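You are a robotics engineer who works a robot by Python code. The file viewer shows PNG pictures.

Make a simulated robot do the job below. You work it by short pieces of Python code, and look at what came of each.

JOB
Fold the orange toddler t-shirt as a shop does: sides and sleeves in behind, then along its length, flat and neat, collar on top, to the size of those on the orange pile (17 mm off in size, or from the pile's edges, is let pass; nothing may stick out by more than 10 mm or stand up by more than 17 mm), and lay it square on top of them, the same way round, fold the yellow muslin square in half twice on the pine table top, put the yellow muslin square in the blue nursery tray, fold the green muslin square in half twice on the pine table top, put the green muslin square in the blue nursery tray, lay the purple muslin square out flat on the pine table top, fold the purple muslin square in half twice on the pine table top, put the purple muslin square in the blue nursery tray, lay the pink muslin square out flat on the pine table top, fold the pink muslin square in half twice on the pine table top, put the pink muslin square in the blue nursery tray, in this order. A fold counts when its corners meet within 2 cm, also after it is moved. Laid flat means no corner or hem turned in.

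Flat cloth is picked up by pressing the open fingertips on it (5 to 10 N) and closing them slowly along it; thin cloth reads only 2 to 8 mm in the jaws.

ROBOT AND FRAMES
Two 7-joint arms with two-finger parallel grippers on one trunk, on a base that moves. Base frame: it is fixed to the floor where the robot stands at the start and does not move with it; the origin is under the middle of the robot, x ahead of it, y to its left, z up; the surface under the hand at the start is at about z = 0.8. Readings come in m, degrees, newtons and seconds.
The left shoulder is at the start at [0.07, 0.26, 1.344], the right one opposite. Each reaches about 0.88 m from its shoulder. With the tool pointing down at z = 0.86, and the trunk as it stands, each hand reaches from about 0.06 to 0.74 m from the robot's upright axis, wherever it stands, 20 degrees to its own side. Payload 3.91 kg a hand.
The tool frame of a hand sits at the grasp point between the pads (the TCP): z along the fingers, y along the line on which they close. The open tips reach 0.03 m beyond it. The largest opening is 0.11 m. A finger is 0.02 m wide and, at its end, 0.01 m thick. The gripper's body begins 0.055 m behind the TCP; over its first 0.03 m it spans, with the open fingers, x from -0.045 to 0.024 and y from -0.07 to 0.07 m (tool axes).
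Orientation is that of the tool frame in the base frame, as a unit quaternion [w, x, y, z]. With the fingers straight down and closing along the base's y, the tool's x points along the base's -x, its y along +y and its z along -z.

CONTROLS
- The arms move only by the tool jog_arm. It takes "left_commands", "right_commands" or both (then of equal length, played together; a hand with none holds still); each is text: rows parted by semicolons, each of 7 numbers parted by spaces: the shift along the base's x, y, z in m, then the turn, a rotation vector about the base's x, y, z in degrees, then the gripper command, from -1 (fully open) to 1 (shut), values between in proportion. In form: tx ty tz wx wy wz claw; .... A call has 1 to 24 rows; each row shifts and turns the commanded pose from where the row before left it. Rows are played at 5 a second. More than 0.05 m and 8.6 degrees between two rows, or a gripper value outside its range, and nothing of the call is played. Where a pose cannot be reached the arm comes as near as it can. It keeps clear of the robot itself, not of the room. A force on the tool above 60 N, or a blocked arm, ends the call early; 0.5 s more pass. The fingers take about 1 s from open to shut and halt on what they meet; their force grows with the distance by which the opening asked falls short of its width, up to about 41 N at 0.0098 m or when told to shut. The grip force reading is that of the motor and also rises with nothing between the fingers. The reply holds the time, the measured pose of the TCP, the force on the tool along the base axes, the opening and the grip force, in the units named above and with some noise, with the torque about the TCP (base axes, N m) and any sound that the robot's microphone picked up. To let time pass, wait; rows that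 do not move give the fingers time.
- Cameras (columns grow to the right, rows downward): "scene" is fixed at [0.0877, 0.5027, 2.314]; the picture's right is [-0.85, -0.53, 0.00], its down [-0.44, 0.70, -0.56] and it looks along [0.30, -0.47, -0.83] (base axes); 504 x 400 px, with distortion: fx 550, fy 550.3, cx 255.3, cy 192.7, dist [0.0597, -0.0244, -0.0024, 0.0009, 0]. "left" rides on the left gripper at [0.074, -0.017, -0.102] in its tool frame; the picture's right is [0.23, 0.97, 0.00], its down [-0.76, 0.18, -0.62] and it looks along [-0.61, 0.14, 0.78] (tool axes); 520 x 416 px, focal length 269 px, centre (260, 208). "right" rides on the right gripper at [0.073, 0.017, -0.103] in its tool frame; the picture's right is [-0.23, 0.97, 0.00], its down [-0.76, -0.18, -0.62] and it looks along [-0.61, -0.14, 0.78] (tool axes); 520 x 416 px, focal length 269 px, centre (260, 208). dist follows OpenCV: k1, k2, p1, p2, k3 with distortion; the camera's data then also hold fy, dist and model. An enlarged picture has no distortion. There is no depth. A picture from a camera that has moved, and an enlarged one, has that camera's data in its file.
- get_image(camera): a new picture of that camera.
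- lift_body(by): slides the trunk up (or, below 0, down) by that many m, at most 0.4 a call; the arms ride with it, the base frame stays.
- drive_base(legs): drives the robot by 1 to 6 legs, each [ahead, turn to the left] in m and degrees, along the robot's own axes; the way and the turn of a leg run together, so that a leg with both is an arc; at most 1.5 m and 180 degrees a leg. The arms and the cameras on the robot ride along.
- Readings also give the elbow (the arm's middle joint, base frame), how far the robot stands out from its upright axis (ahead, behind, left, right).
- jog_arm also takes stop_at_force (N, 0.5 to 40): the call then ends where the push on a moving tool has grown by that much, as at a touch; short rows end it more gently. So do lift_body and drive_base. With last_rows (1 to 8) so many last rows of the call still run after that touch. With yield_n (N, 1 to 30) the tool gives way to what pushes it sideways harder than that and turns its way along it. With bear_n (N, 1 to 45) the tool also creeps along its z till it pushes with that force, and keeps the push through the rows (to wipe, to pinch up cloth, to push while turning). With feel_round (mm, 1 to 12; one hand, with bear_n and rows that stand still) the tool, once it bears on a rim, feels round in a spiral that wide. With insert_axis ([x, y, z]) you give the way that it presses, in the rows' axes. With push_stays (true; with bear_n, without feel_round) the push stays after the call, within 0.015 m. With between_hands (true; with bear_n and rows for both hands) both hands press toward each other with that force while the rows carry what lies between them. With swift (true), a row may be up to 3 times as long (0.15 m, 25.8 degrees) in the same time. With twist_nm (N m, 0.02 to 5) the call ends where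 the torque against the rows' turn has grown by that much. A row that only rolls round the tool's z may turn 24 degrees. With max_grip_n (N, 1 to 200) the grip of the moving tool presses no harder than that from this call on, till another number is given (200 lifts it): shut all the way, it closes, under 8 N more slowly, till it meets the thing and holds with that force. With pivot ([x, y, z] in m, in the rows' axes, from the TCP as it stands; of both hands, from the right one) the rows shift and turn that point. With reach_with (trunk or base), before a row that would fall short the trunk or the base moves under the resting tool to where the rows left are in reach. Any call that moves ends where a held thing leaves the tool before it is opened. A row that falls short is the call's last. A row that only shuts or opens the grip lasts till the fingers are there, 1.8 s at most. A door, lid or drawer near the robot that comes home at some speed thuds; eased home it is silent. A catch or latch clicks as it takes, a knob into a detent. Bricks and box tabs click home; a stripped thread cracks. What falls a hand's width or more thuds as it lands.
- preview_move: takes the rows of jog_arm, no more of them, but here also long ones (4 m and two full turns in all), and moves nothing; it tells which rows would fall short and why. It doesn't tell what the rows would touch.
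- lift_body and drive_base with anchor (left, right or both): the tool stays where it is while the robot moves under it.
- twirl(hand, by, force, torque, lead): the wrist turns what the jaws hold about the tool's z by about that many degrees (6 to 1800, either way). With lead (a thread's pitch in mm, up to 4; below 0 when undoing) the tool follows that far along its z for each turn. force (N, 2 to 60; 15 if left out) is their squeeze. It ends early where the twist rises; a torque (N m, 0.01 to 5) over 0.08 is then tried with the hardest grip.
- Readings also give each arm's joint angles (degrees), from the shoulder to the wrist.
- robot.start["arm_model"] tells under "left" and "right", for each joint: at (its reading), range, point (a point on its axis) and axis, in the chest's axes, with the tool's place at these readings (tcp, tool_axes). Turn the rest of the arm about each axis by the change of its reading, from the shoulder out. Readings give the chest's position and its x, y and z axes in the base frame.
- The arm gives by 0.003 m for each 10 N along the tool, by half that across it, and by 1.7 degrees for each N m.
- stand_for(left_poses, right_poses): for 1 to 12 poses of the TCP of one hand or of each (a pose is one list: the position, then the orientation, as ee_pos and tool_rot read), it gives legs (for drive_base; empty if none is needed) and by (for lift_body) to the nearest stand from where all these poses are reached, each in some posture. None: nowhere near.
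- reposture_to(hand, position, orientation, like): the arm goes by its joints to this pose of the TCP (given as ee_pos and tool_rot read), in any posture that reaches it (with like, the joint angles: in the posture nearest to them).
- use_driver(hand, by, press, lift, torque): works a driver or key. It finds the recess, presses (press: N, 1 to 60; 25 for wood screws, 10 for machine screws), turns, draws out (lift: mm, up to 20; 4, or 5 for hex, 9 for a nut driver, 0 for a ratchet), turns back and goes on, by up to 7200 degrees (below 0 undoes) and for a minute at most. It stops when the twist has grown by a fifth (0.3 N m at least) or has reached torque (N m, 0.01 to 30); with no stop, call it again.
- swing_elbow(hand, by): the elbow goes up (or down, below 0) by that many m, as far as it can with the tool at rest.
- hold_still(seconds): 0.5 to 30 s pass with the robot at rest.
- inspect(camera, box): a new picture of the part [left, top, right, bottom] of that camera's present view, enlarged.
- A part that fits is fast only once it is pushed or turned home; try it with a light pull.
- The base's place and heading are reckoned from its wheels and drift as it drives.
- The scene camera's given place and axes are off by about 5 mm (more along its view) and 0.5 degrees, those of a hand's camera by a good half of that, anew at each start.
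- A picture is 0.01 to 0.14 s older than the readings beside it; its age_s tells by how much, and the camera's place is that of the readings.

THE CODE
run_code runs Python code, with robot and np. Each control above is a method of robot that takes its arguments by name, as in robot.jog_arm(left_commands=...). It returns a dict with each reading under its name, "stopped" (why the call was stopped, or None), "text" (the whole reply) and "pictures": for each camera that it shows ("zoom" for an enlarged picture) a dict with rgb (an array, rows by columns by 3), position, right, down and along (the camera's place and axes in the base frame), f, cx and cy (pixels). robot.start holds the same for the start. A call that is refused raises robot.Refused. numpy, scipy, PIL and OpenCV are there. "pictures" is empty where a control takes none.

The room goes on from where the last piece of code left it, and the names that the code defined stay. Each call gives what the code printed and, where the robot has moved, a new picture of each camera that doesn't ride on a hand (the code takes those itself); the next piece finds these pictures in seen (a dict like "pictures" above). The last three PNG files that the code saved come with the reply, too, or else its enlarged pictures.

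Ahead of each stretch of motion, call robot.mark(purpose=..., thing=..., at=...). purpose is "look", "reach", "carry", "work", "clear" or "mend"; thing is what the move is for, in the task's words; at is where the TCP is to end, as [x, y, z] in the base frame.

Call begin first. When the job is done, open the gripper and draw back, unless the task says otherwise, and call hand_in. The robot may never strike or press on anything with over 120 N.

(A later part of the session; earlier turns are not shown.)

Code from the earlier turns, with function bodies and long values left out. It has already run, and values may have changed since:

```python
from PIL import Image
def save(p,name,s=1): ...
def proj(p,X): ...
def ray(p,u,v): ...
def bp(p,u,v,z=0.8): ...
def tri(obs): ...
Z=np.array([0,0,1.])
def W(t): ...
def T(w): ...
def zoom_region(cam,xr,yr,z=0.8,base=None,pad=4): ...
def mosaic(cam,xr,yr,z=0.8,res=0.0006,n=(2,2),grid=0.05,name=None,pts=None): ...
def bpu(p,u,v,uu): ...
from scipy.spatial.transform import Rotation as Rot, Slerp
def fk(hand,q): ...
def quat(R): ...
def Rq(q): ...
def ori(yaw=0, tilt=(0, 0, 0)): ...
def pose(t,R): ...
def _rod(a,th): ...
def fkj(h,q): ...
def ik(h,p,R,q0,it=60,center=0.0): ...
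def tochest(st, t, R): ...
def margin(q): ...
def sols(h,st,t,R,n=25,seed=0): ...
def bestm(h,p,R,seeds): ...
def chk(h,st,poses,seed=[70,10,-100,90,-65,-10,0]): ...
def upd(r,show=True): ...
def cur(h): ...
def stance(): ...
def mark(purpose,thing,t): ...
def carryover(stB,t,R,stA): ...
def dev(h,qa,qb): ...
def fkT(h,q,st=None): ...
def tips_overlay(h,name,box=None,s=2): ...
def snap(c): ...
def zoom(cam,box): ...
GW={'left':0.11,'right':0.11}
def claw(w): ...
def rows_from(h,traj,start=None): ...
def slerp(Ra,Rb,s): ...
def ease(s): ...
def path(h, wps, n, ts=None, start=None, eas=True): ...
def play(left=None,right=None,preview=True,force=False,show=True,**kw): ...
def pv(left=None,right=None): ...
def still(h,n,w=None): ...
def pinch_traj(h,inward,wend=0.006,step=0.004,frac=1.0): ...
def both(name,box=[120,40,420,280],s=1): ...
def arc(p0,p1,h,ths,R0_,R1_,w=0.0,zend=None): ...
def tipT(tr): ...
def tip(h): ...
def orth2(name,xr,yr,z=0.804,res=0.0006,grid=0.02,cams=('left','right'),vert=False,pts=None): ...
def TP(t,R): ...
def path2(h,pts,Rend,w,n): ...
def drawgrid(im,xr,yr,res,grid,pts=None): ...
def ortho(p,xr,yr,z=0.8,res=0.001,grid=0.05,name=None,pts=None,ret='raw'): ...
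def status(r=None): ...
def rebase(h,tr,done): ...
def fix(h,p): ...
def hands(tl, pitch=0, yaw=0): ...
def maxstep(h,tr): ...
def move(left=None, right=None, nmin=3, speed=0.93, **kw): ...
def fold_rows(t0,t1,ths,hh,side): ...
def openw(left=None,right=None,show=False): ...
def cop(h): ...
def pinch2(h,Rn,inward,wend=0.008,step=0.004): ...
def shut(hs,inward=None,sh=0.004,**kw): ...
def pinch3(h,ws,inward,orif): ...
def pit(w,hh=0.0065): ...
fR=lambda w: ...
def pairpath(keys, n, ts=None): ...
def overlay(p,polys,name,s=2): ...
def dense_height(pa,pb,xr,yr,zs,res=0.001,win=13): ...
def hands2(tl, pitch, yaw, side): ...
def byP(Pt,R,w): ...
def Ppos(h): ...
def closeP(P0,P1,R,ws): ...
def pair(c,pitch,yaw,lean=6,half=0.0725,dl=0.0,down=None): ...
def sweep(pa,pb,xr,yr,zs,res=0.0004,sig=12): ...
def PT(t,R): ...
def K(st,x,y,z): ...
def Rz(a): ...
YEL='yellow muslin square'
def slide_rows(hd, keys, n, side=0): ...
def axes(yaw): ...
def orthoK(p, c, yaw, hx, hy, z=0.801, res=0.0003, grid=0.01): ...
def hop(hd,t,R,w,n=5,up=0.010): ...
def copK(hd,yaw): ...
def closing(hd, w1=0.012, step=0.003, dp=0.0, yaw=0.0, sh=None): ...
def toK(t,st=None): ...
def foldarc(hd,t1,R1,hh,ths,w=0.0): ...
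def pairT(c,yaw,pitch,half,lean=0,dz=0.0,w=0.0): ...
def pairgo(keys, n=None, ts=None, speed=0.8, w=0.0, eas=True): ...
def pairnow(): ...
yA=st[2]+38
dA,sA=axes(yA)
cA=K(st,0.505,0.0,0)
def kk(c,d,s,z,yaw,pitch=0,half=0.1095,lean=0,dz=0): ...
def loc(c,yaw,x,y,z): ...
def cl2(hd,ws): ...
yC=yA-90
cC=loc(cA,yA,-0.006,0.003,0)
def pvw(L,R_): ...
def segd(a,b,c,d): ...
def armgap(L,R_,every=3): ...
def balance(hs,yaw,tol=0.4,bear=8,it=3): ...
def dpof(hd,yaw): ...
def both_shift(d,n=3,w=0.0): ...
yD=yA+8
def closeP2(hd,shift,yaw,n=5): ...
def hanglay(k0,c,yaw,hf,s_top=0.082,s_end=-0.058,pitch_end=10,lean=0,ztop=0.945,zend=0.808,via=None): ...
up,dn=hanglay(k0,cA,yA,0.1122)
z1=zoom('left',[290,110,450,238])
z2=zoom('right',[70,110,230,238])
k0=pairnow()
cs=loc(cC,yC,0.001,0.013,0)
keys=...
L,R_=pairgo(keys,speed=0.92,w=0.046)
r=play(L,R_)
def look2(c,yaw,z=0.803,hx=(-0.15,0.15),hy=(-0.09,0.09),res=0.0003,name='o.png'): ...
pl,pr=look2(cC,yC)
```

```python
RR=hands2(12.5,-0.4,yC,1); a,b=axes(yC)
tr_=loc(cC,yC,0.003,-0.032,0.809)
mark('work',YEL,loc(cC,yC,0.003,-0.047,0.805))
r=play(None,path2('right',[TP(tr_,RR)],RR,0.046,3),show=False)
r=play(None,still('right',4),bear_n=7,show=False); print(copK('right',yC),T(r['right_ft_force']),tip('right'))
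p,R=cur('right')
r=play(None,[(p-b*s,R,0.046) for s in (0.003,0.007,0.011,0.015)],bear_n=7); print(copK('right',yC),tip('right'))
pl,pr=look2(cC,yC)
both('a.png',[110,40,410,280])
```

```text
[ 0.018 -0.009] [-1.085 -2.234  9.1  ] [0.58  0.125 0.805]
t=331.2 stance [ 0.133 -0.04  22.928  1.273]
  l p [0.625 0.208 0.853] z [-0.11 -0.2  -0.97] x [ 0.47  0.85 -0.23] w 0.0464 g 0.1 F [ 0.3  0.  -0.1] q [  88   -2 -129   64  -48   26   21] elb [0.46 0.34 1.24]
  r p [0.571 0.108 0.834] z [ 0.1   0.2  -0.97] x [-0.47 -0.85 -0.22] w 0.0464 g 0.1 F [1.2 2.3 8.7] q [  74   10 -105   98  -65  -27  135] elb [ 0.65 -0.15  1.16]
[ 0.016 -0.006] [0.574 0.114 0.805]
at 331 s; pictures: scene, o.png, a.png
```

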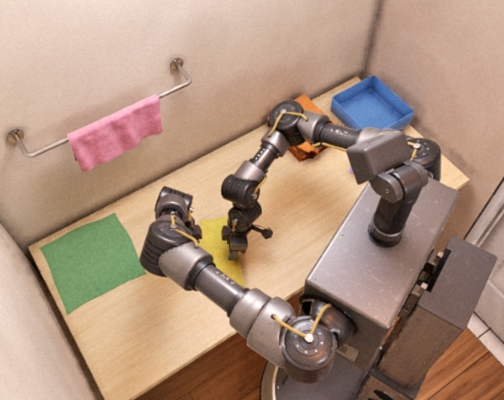

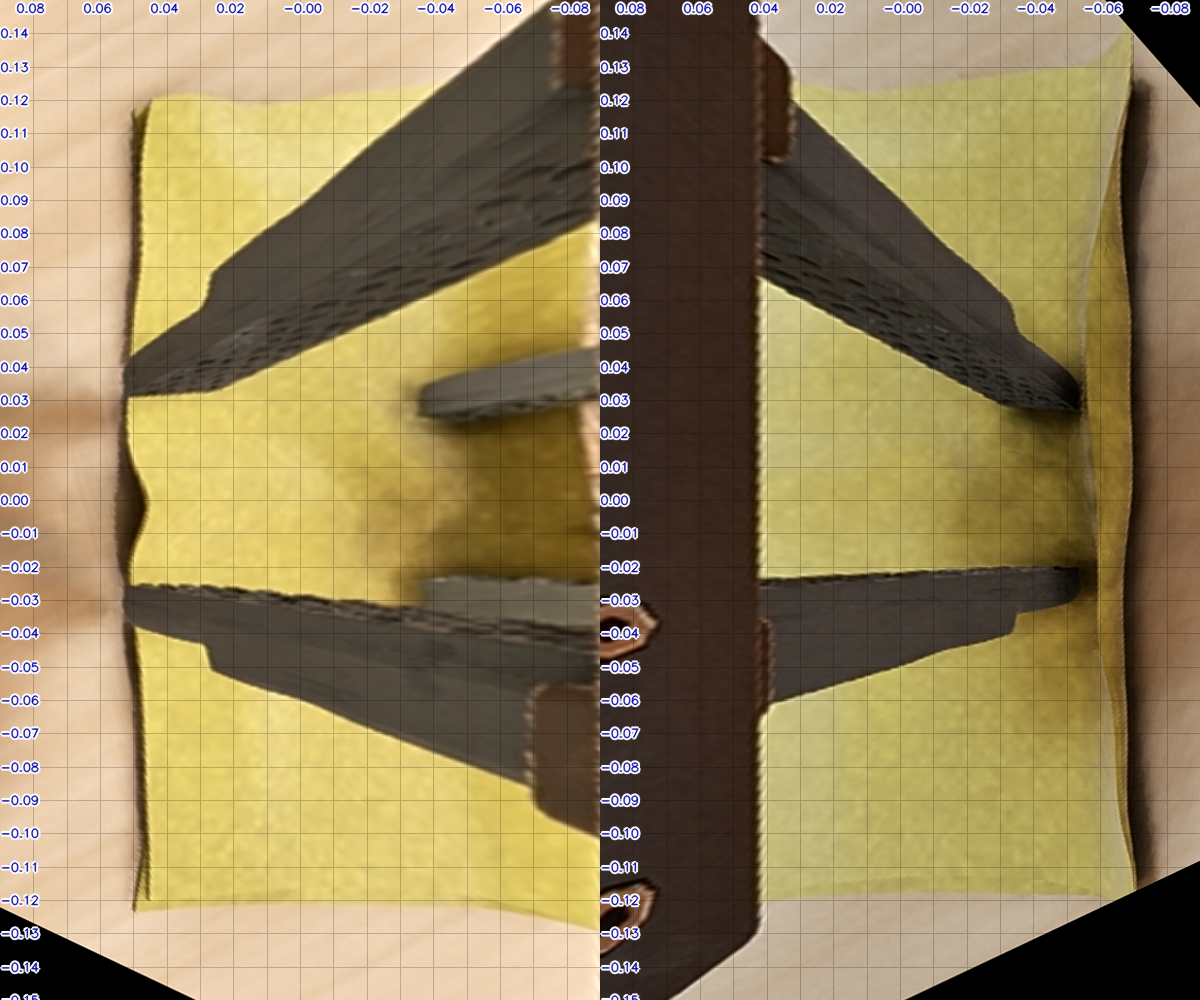

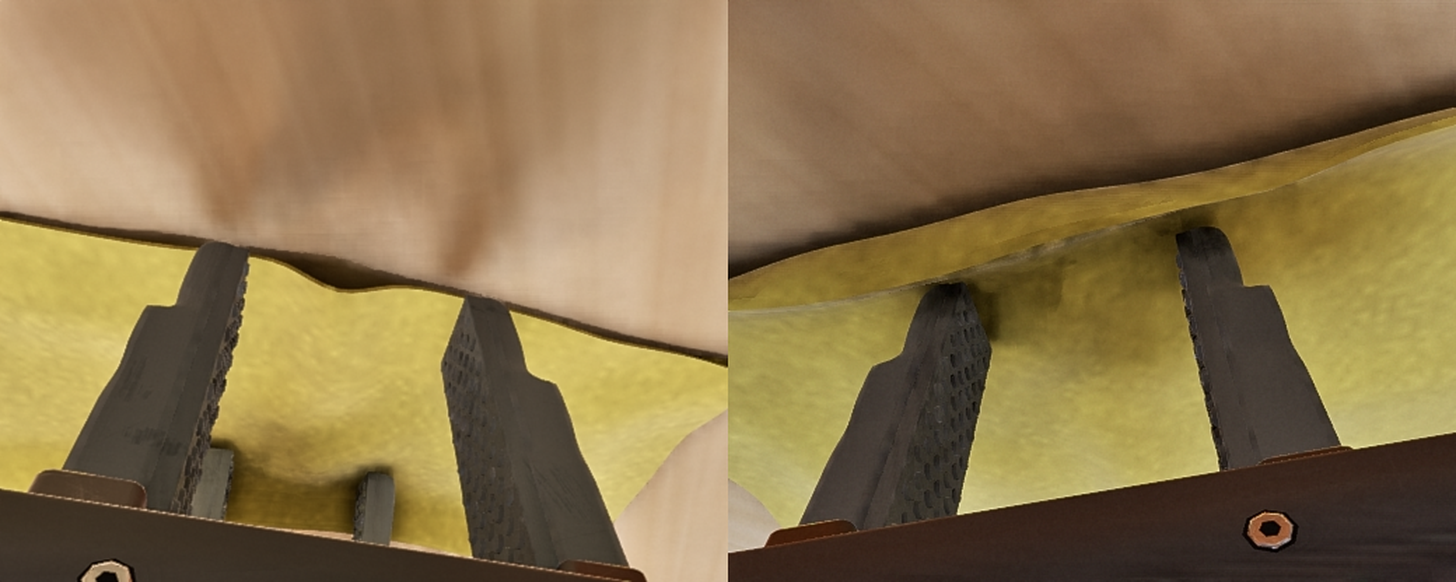

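```python
RR=hands2(0,2.8,yC,1); tr_=loc(cC,yC,-0.109,-0.003,0.820)
RLw=hands2(12,0,yC,0); tlw=loc(cC,yC,-0.03,0.19,0.86)
pR,R0r=cur('right'); pL,R0l=cur('left')
mark('mend',YEL,tr_)
n=12
L=path('left',[(pL+Z*0.02+0.05*axes(yC)[1],R0l,0.046),(TP(tlw,RLw),RLw,0.046)],n-3)+[(TP(tlw,RLw),RLw,0.046)]*3
R_=path('right',[(pR+Z*0.025,R0r,0.046),(TP(loc(cC,yC,-0.07,-0.018,0.838),RR),slerp(R0r,RR,0.6),0.04),(TP(tr_,RR),RR,0.036)],n,ts=[0.3,0.7,1])
armgap(L,R_,3); print(maxstep('left',L),maxstep('right',R_),pvw(L,R_))
```

```text
0 wrist 0.209 fore 0.209 [  84.   -1. -117.   59.  -61.   21.   11.] [  73.   11. -102.   98.  -67.  -28.  135.]
3 wrist 0.256 fore 0.252 [  84.   -1. -115.   47.  -67.   25.   -1.] [  76.   11. -103.  101.  -68.  -26.  138.]
6 wrist 0.267 fore 0.234 [  85.   -1. -121.   38.  -67.   33.   -8.] [  80.   -2. -106.   92.  -72.  -17.  146.]
9 wrist 0.262 fore 0.208 [  85.   -0. -126.   36.  -66.   37.  -10.] [  79.  -13. -107.   80.  -75.  -11.  145.]
11 wrist 0.258 fore 0.203 [  85.   -0. -126.   36.  -66.   37.  -10.] [  77.  -16. -107.   74.  -76.  -10.  143.]
0.4061322557680143 0.5858975386316121 every row is in reach
at 331 s; pictures: scene
```

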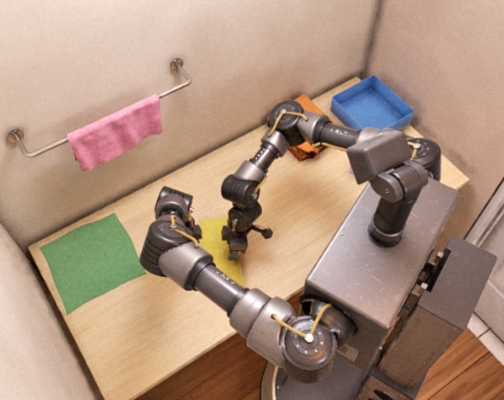

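```python
r=play(L,R_)
pl,pr=look2(cC,yC,hx=(-0.16,0.14),hy=(-0.10,0.08))
Image.fromarray(np.hstack([pl['rgb'],pr['rgb']])).resize((1560,624),Image.LANCZOS).save('a.png')
```

```text
t=333.9 stance [ 0.133 -0.04  22.923  1.272]
  l p [0.662 0.339 0.889] z [-0.1  -0.18 -0.98] x [ 0.47  0.86 -0.2 ] w 0.0464 g 0.0 F [ 0.4 -0.2 -0.2] q [  89    1 -134   45  -55   41    2] elb [0.45 0.36 1.25]
  r p [0.494 0.203 0.846] z [ 0.04 -0.03 -1.  ] x [-0.49 -0.87  0.01] w 0.0372 g 0.0 F [ 0.1 -0.3 -0.1] q [  77  -16 -108   74  -75   -9  143] elb [0.57 0.   1.18]
at 334 s; pictures: scene, o.png, a.png
```

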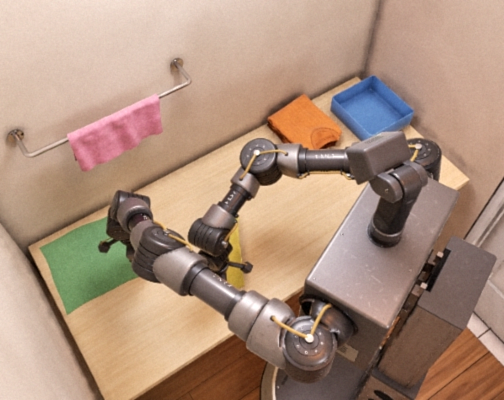

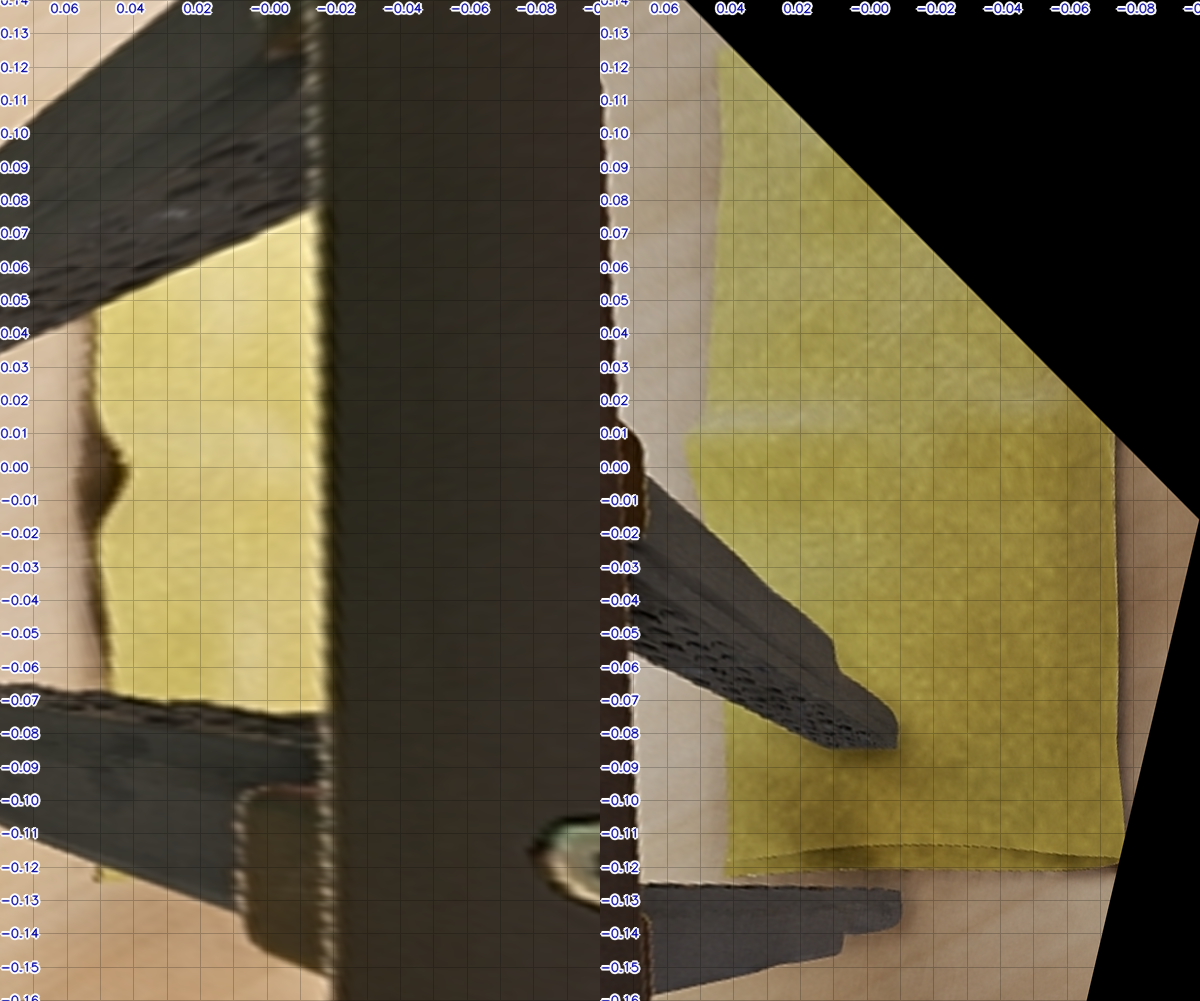

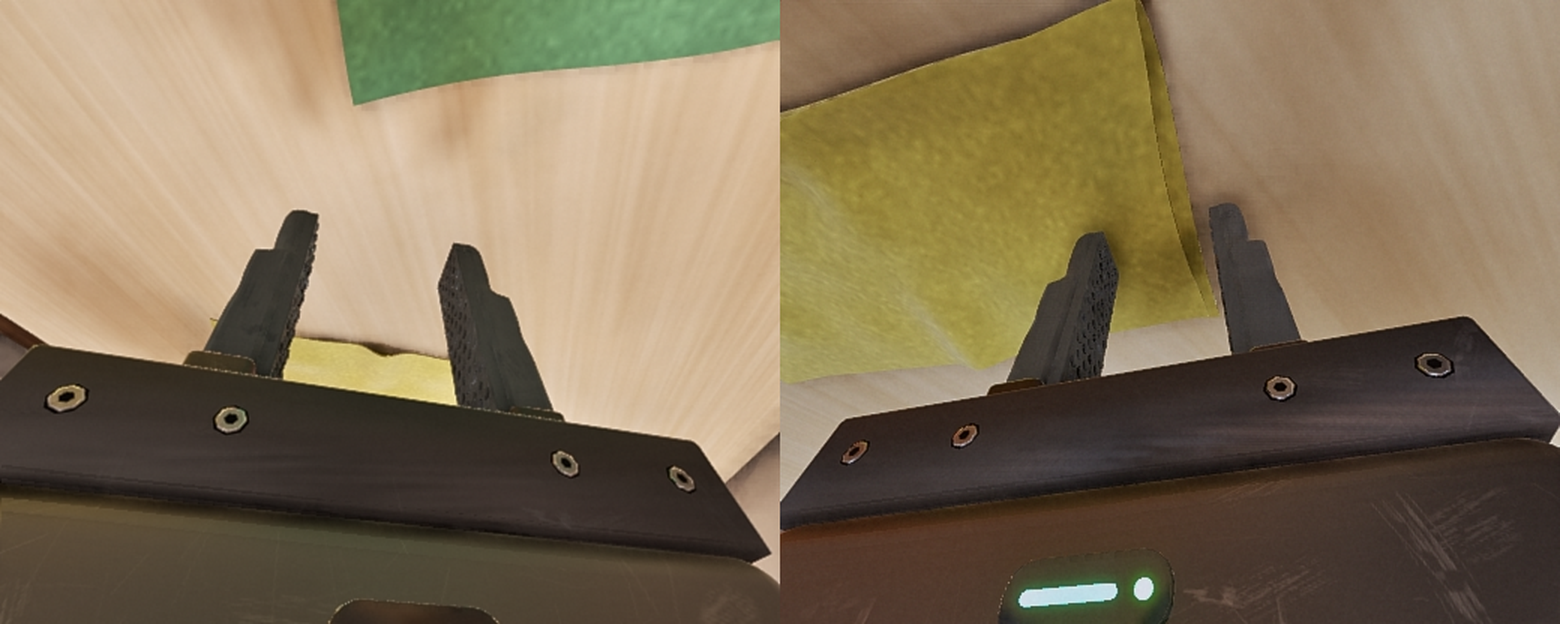

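```python
tr_=loc(cC,yC,-0.1065,-0.007,0.8065)
r=play(None,path2('right',[TP(tr_,RR)],RR,0.037,3),show=False)
r=play(None,still('right',4),bear_n=8,show=False); print(copK('right',yC),T(r['right_ft_force']),tip('right'))
balance(['right'],yC,tol=0.45)
def pitchof(hd,yaw):
    z=cur(hd)[1][:,2]; return np.degrees(np.arctan2(z@axes(yaw)[0],-z[2]))
print(pitchof('right',yC))
save(zoom('right',[160,70,380,246]),'a.png',2)
```

```text
[-0.017  0.   ] [ 0.925 -1.34  10.8  ] [0.497 0.199 0.802]
right cop -0.0171 dp -0.35
right cop -0.0111 dp -0.17
{'right': (array([ 0.001, -0.004]), 8.3)}
2.356944439901716
at 338 s; pictures: scene, a.png
```

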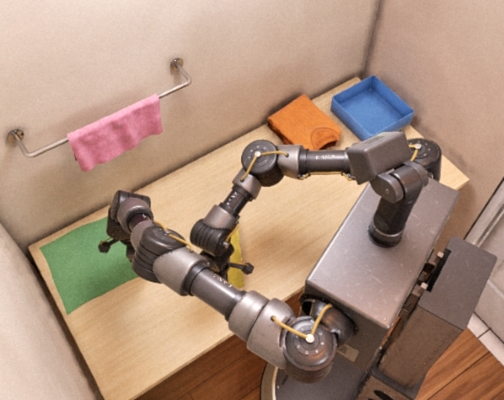

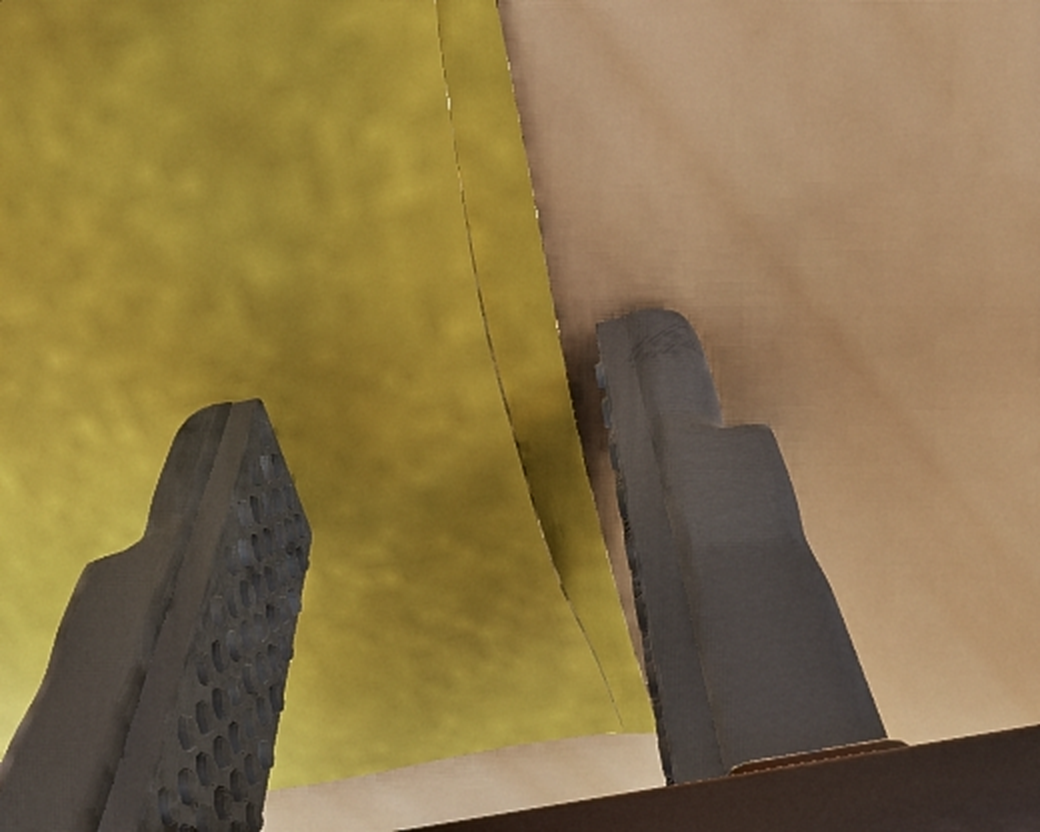

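```python
def plough(hd,yaw,sgn,h,frac=0.6,w1=0.012,n=7,extra=0.1,maxp=4.6):
    # sgn=+1: the cloth lies toward +x of the yaw frame; h: stack height
    p,R=cur(hd); t=tip(hd); a,b=axes(yaw); w0=GW[hd]; f=lambda w: min(np.degrees(np.arcsin(h/(w+0.01))),maxp); out=[]
    for i in range(1,n+1):
        w=w0+(w1-w0)*i/n; Rn=Rot.from_rotvec(-np.radians(sgn*(f(w)-f(w0)+extra))*b).as_matrix()@R
        out.append((TP(t+sgn*a*frac*(w0-w)/2,Rn),Rn,w))
    return out
mark('reach',YEL,tip('right'))
r=play(None,plough('right',yC,1,0.0019),bear_n=8); print(copK('right',yC),pitchof('right',yC))
save(zoom('right',[160,40,400,232]),'a.png',2)
save(zoom('left',[110,180,190,244]),'b.png',1.5)
```

```text
t=339.3 stance [ 0.133 -0.04  22.923  1.272]
  l p [0.661 0.339 0.89 ] z [-0.1  -0.18 -0.98] x [ 0.47  0.86 -0.2 ] w 0.0464 g 0.1 F [ 0.4 -0.  -0.4] q [  89    1 -134   45  -55   41    2] elb [0.45 0.36 1.24]
  r p [0.501 0.197 0.832] z [ 0.07 -0.03 -1.  ] x [-0.48 -0.87 -0.01] w 0.0122 g 1.4 F [0.2 0.5 7.5] q [  76  -16 -110   74  -74  -12  143] elb [0.56 0.   1.18]
[0.004 0.003] 4.529185397898089
at 339 s; pictures: scene, a.png, b.png
```

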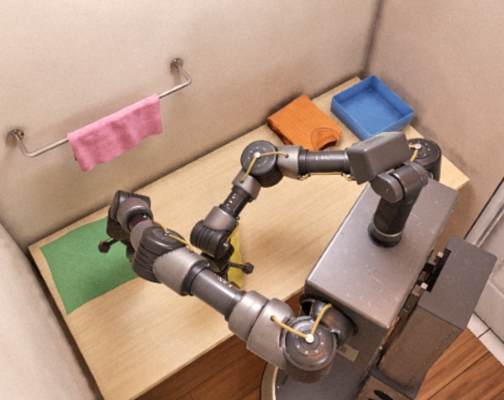

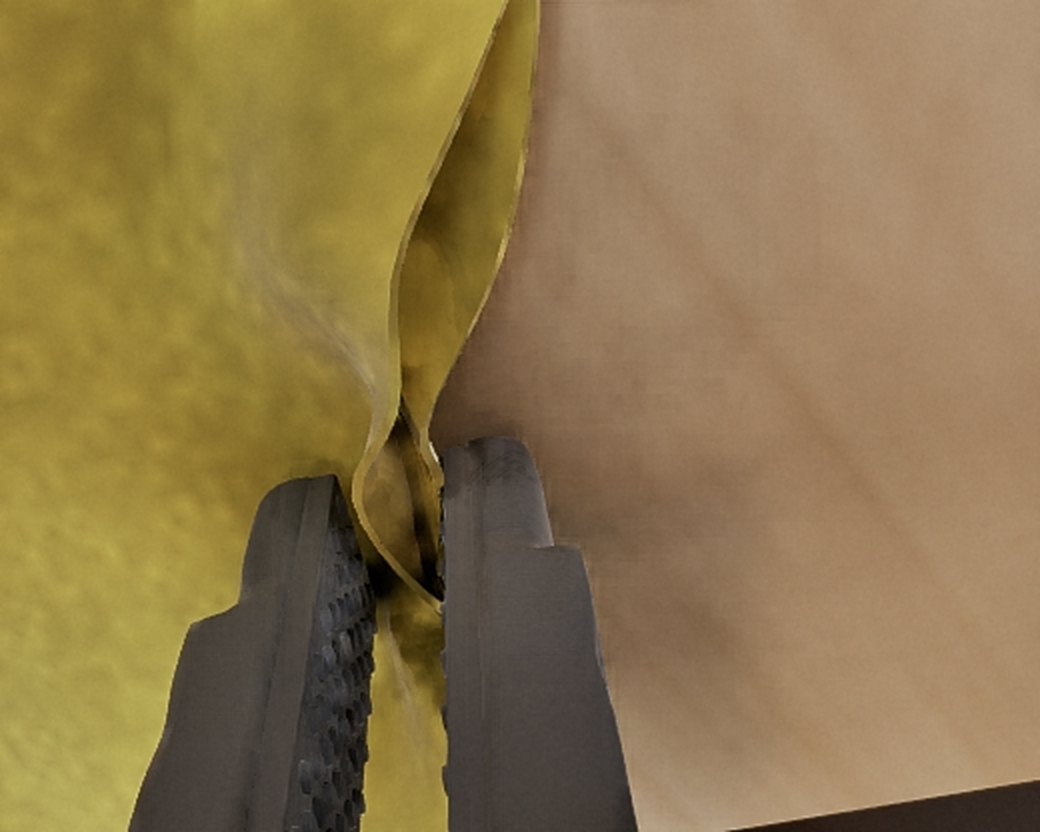

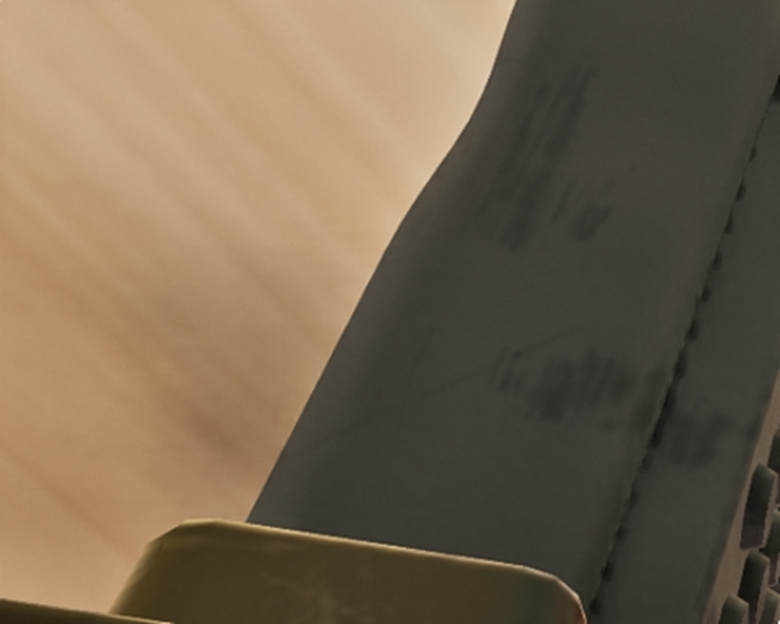

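```python
r=play(None,cl2('right',[0]),bear_n=7)
save(zoom('right',[160,40,400,232]),'b.png',1.5)
def toL(t,c,yaw):
    a,b=axes(yaw); d=np.array(t)-np.array([c[0],c[1],0]); return np.round([d@a,d@b,t[2]],4)
t0=toL(tip('right'),cC,yC); print(t0)
RE=hands2(0,-30,yC,1); eT=loc(cC,yC,0.080,t0[1],0.812)
n=12; ths=[155*ease(i/n) for i in range(1,n+1)]
R_=foldarc('right',eT,RE,0.078,ths); print(maxstep('right',R_))
if r['right_grip_width']>0.0015:
    mark('work',YEL,eT)
    r=play(None,R_)
    pl,pr=look2(cC,yC,hx=(-0.06,0.16),hy=(-0.10,0.08),res=0.00028)
    Image.fromarray(np.hstack([pl['rgb'],pr['rgb']])).resize((1560,624),Image.LANCZOS).save('a.png')
    print(toL(tip('right'),cC,yC))
```

```text
t=344.5 stance [ 0.132 -0.04  22.917  1.272]
  l p [0.661 0.339 0.89 ] z [-0.1  -0.18 -0.98] x [ 0.47  0.86 -0.2 ] w 0.0464 g 0.0 F [ 0.4 -0.1 -0.4] q [  89    1 -134   45  -55   41    2] elb [0.45 0.36 1.25]
  r p [0.501 0.197 0.832] z [ 0.07 -0.03 -1.  ] x [-0.49 -0.87 -0.01] w 0.0044 g 8.8 F [-0.1 -1.3  7.7] q [  76  -16 -110   74  -75  -11  143] elb [0.56 0.   1.18]
[-0.099 -0.006  0.802]
0.5632378191736468
t=347.3 stance [ 0.133 -0.04  22.923  1.272]
  l p [0.662 0.339 0.889] z [-0.1  -0.18 -0.98] x [ 0.47  0.86 -0.2 ] w 0.0464 g 0.2 F [ 0.3  0.1 -0.3] q [  89    1 -134   45  -55   41    2] elb [0.45 0.36 1.25]
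  r p [0.663 0.106 0.869] z [-0.37  0.2  -0.91] x [-0.48 -0.88  0.  ] w 0.0036 g 5.8 F [ 0.2 -0.1 -0.3] q [  80   11 -105   64  -64   22  107] elb [ 0.66 -0.15  1.2 ]
[ 0.072 -0.007  0.842]
at 347 s; pictures: scene, b.png, o.png, a.png
```

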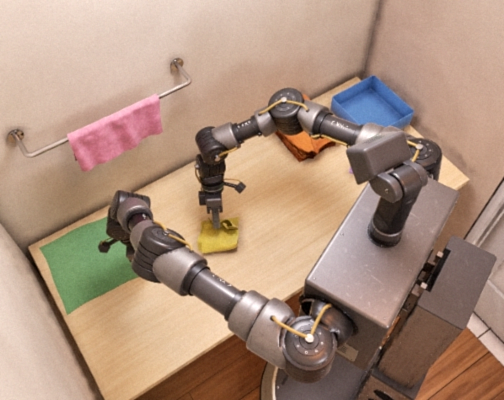

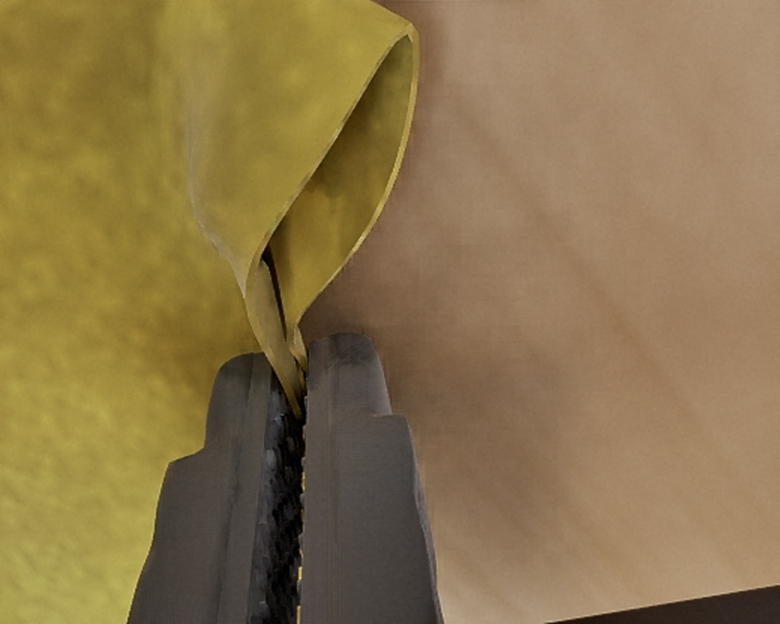

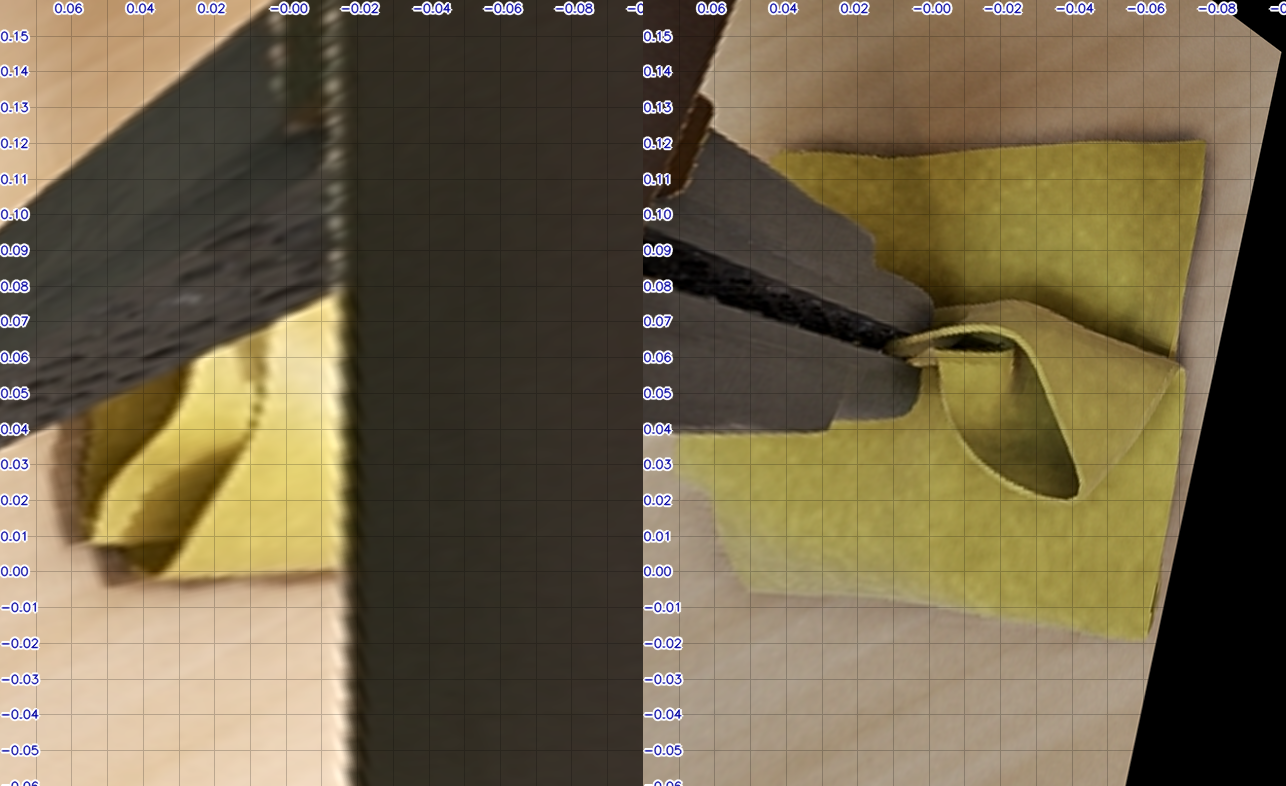

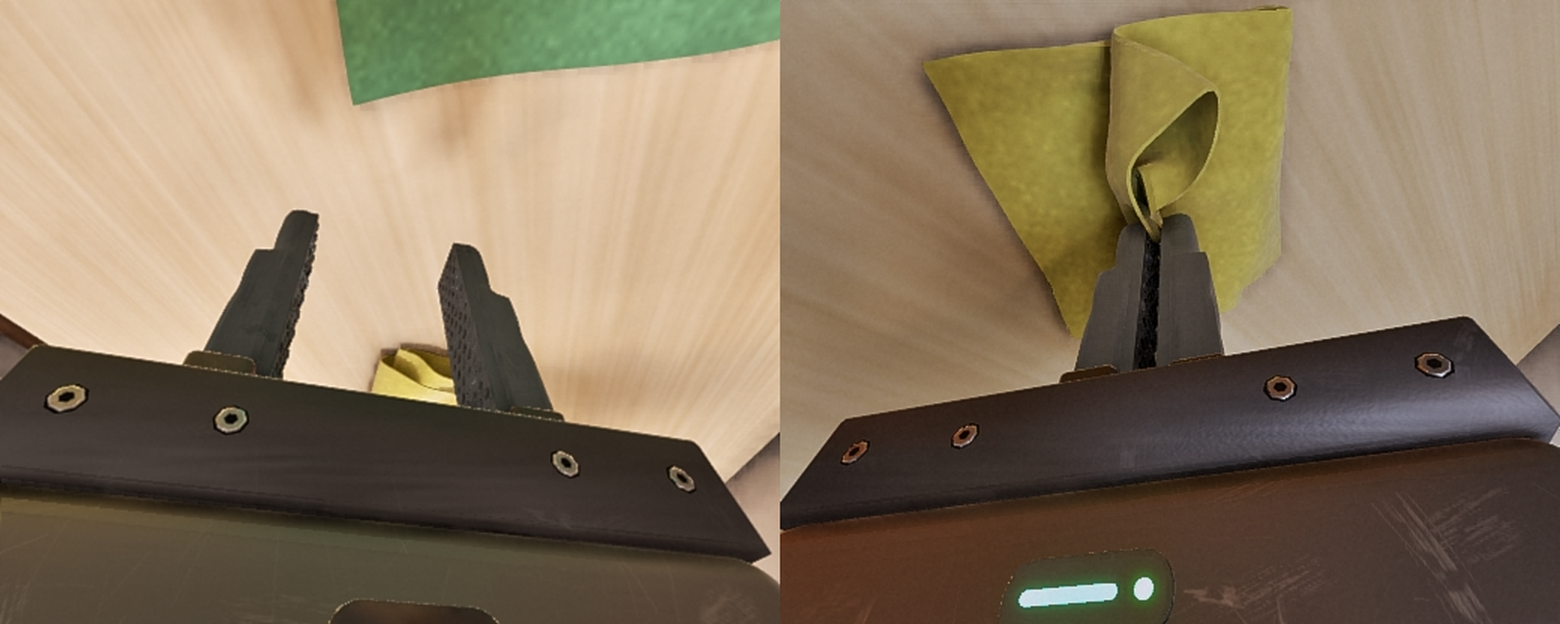

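```python
zs=zoom('scene',[188,205,252,262]); save(zs,'s.png',2.2)
save(zoom('left',[235,215,315,279]),'b.png',1.6)
save(zoom('right',[150,0,390,192]),'a.png',1.8)
```

```text
at 347 s; pictures: s.png, b.png, a.png
```

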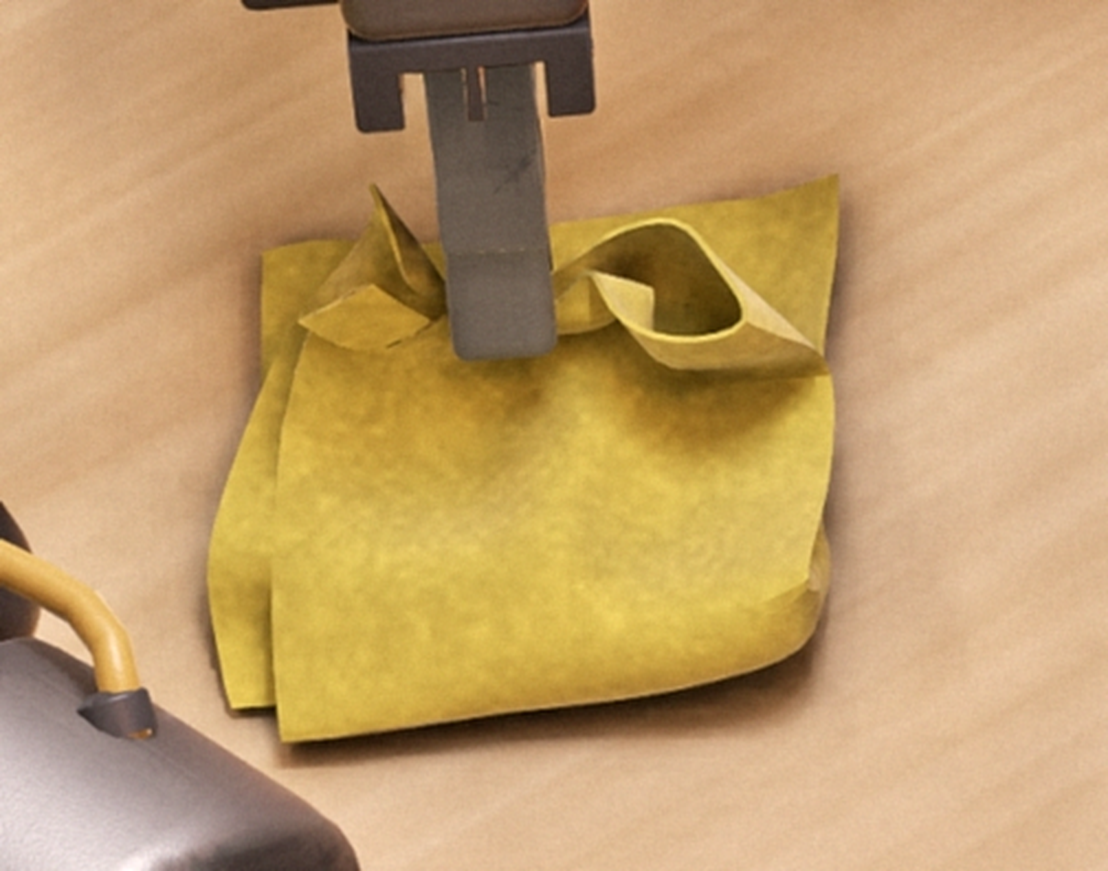

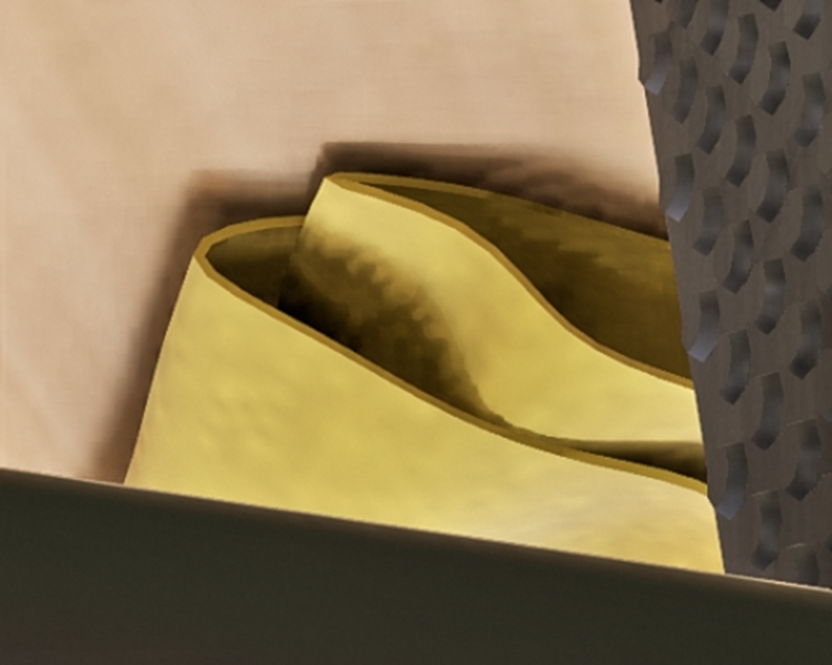

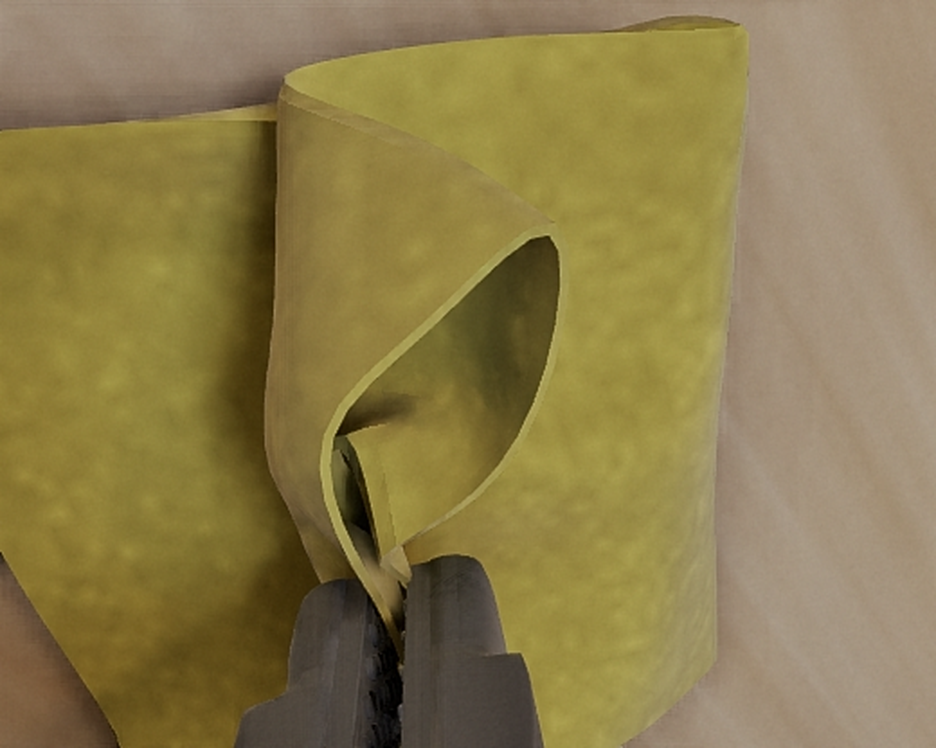

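```python
RE=hands2(0,-60,yC,1); eT=loc(cC,yC,0.082,-0.007,0.834)
t0=tip('right'); R0r=cur('right')[1]
R_=[(TP(t0+(eT-t0)*s,slerp(R0r,RE,s)),slerp(R0r,RE,s),0.0) for s in [ease(i/7) for i in range(1,8)]]
print(maxstep('right',R_)); mark('work',YEL,eT)
r=play(None,R_)
zs=zoom('scene',[188,205,252,262]); save(zs,'s.png',2)
pr=snap('right'); save(pr,'a.png',2)
Image.fromarray(orthoK(pr,cC,yC,(-0.04,0.14),(-0.10,0.08),z=0.806,res=0.00028)).save('o.png')
```

```text
0.7658584678206912
t=349.4 stance [ 0.133 -0.04  22.923  1.272]
  l p [0.662 0.339 0.889] z [-0.1  -0.18 -0.98] x [ 0.47  0.86 -0.2 ] w 0.0464 g 0.1 F [ 0.3  0.1 -0.3] q [  89    1 -134   45  -55   41    2] elb [0.45 0.36 1.24]
  r p [0.684 0.094 0.849] z [-0.76  0.42 -0.5 ] x [-0.49 -0.87  0.  ] w 0.0036 g 6.3 F [ 0.   0.  -0.5] q [  69    0 -134   19  -35   90  106] elb [ 0.61 -0.1   1.12]
at 349 s; pictures: scene, s.png, a.png, o.png
```

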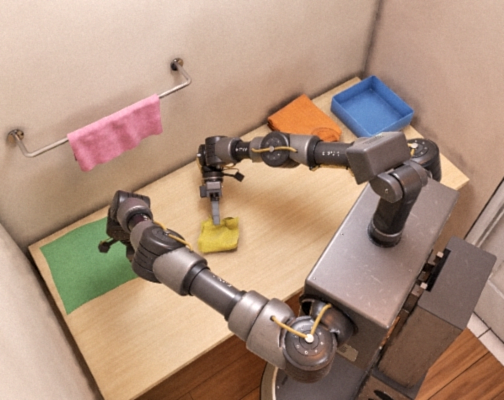

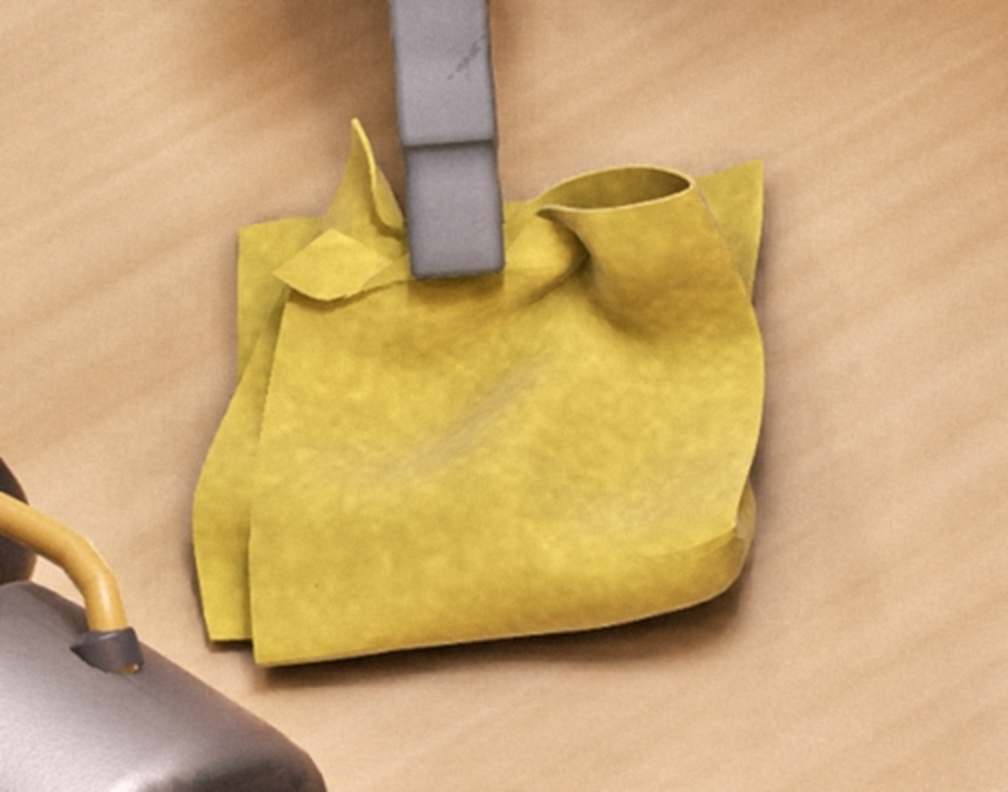

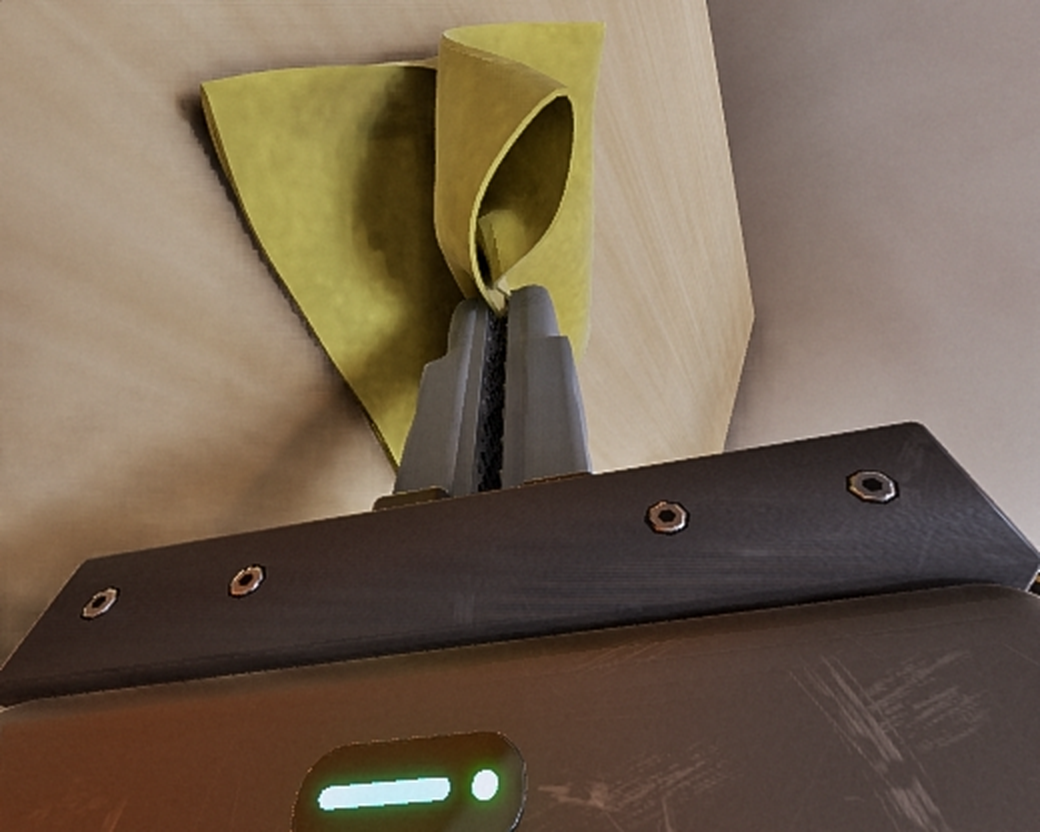

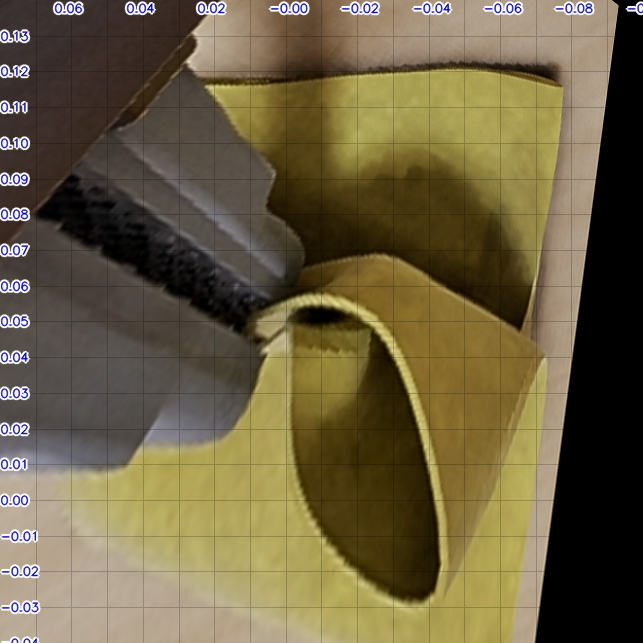

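```python
mark('clear',YEL,loc(cC,yC,0.12,-0.007,0.86))
r=openw(None,0.028)
zs=zoom('scene',[188,205,252,262]); save(zs,'s.png',2)
pr=snap('right'); save(pr,'a.png',2)
```

```text
open {'left': 0.0464, 'right': 0.0277}
at 350 s; pictures: scene, s.png, a.png
```

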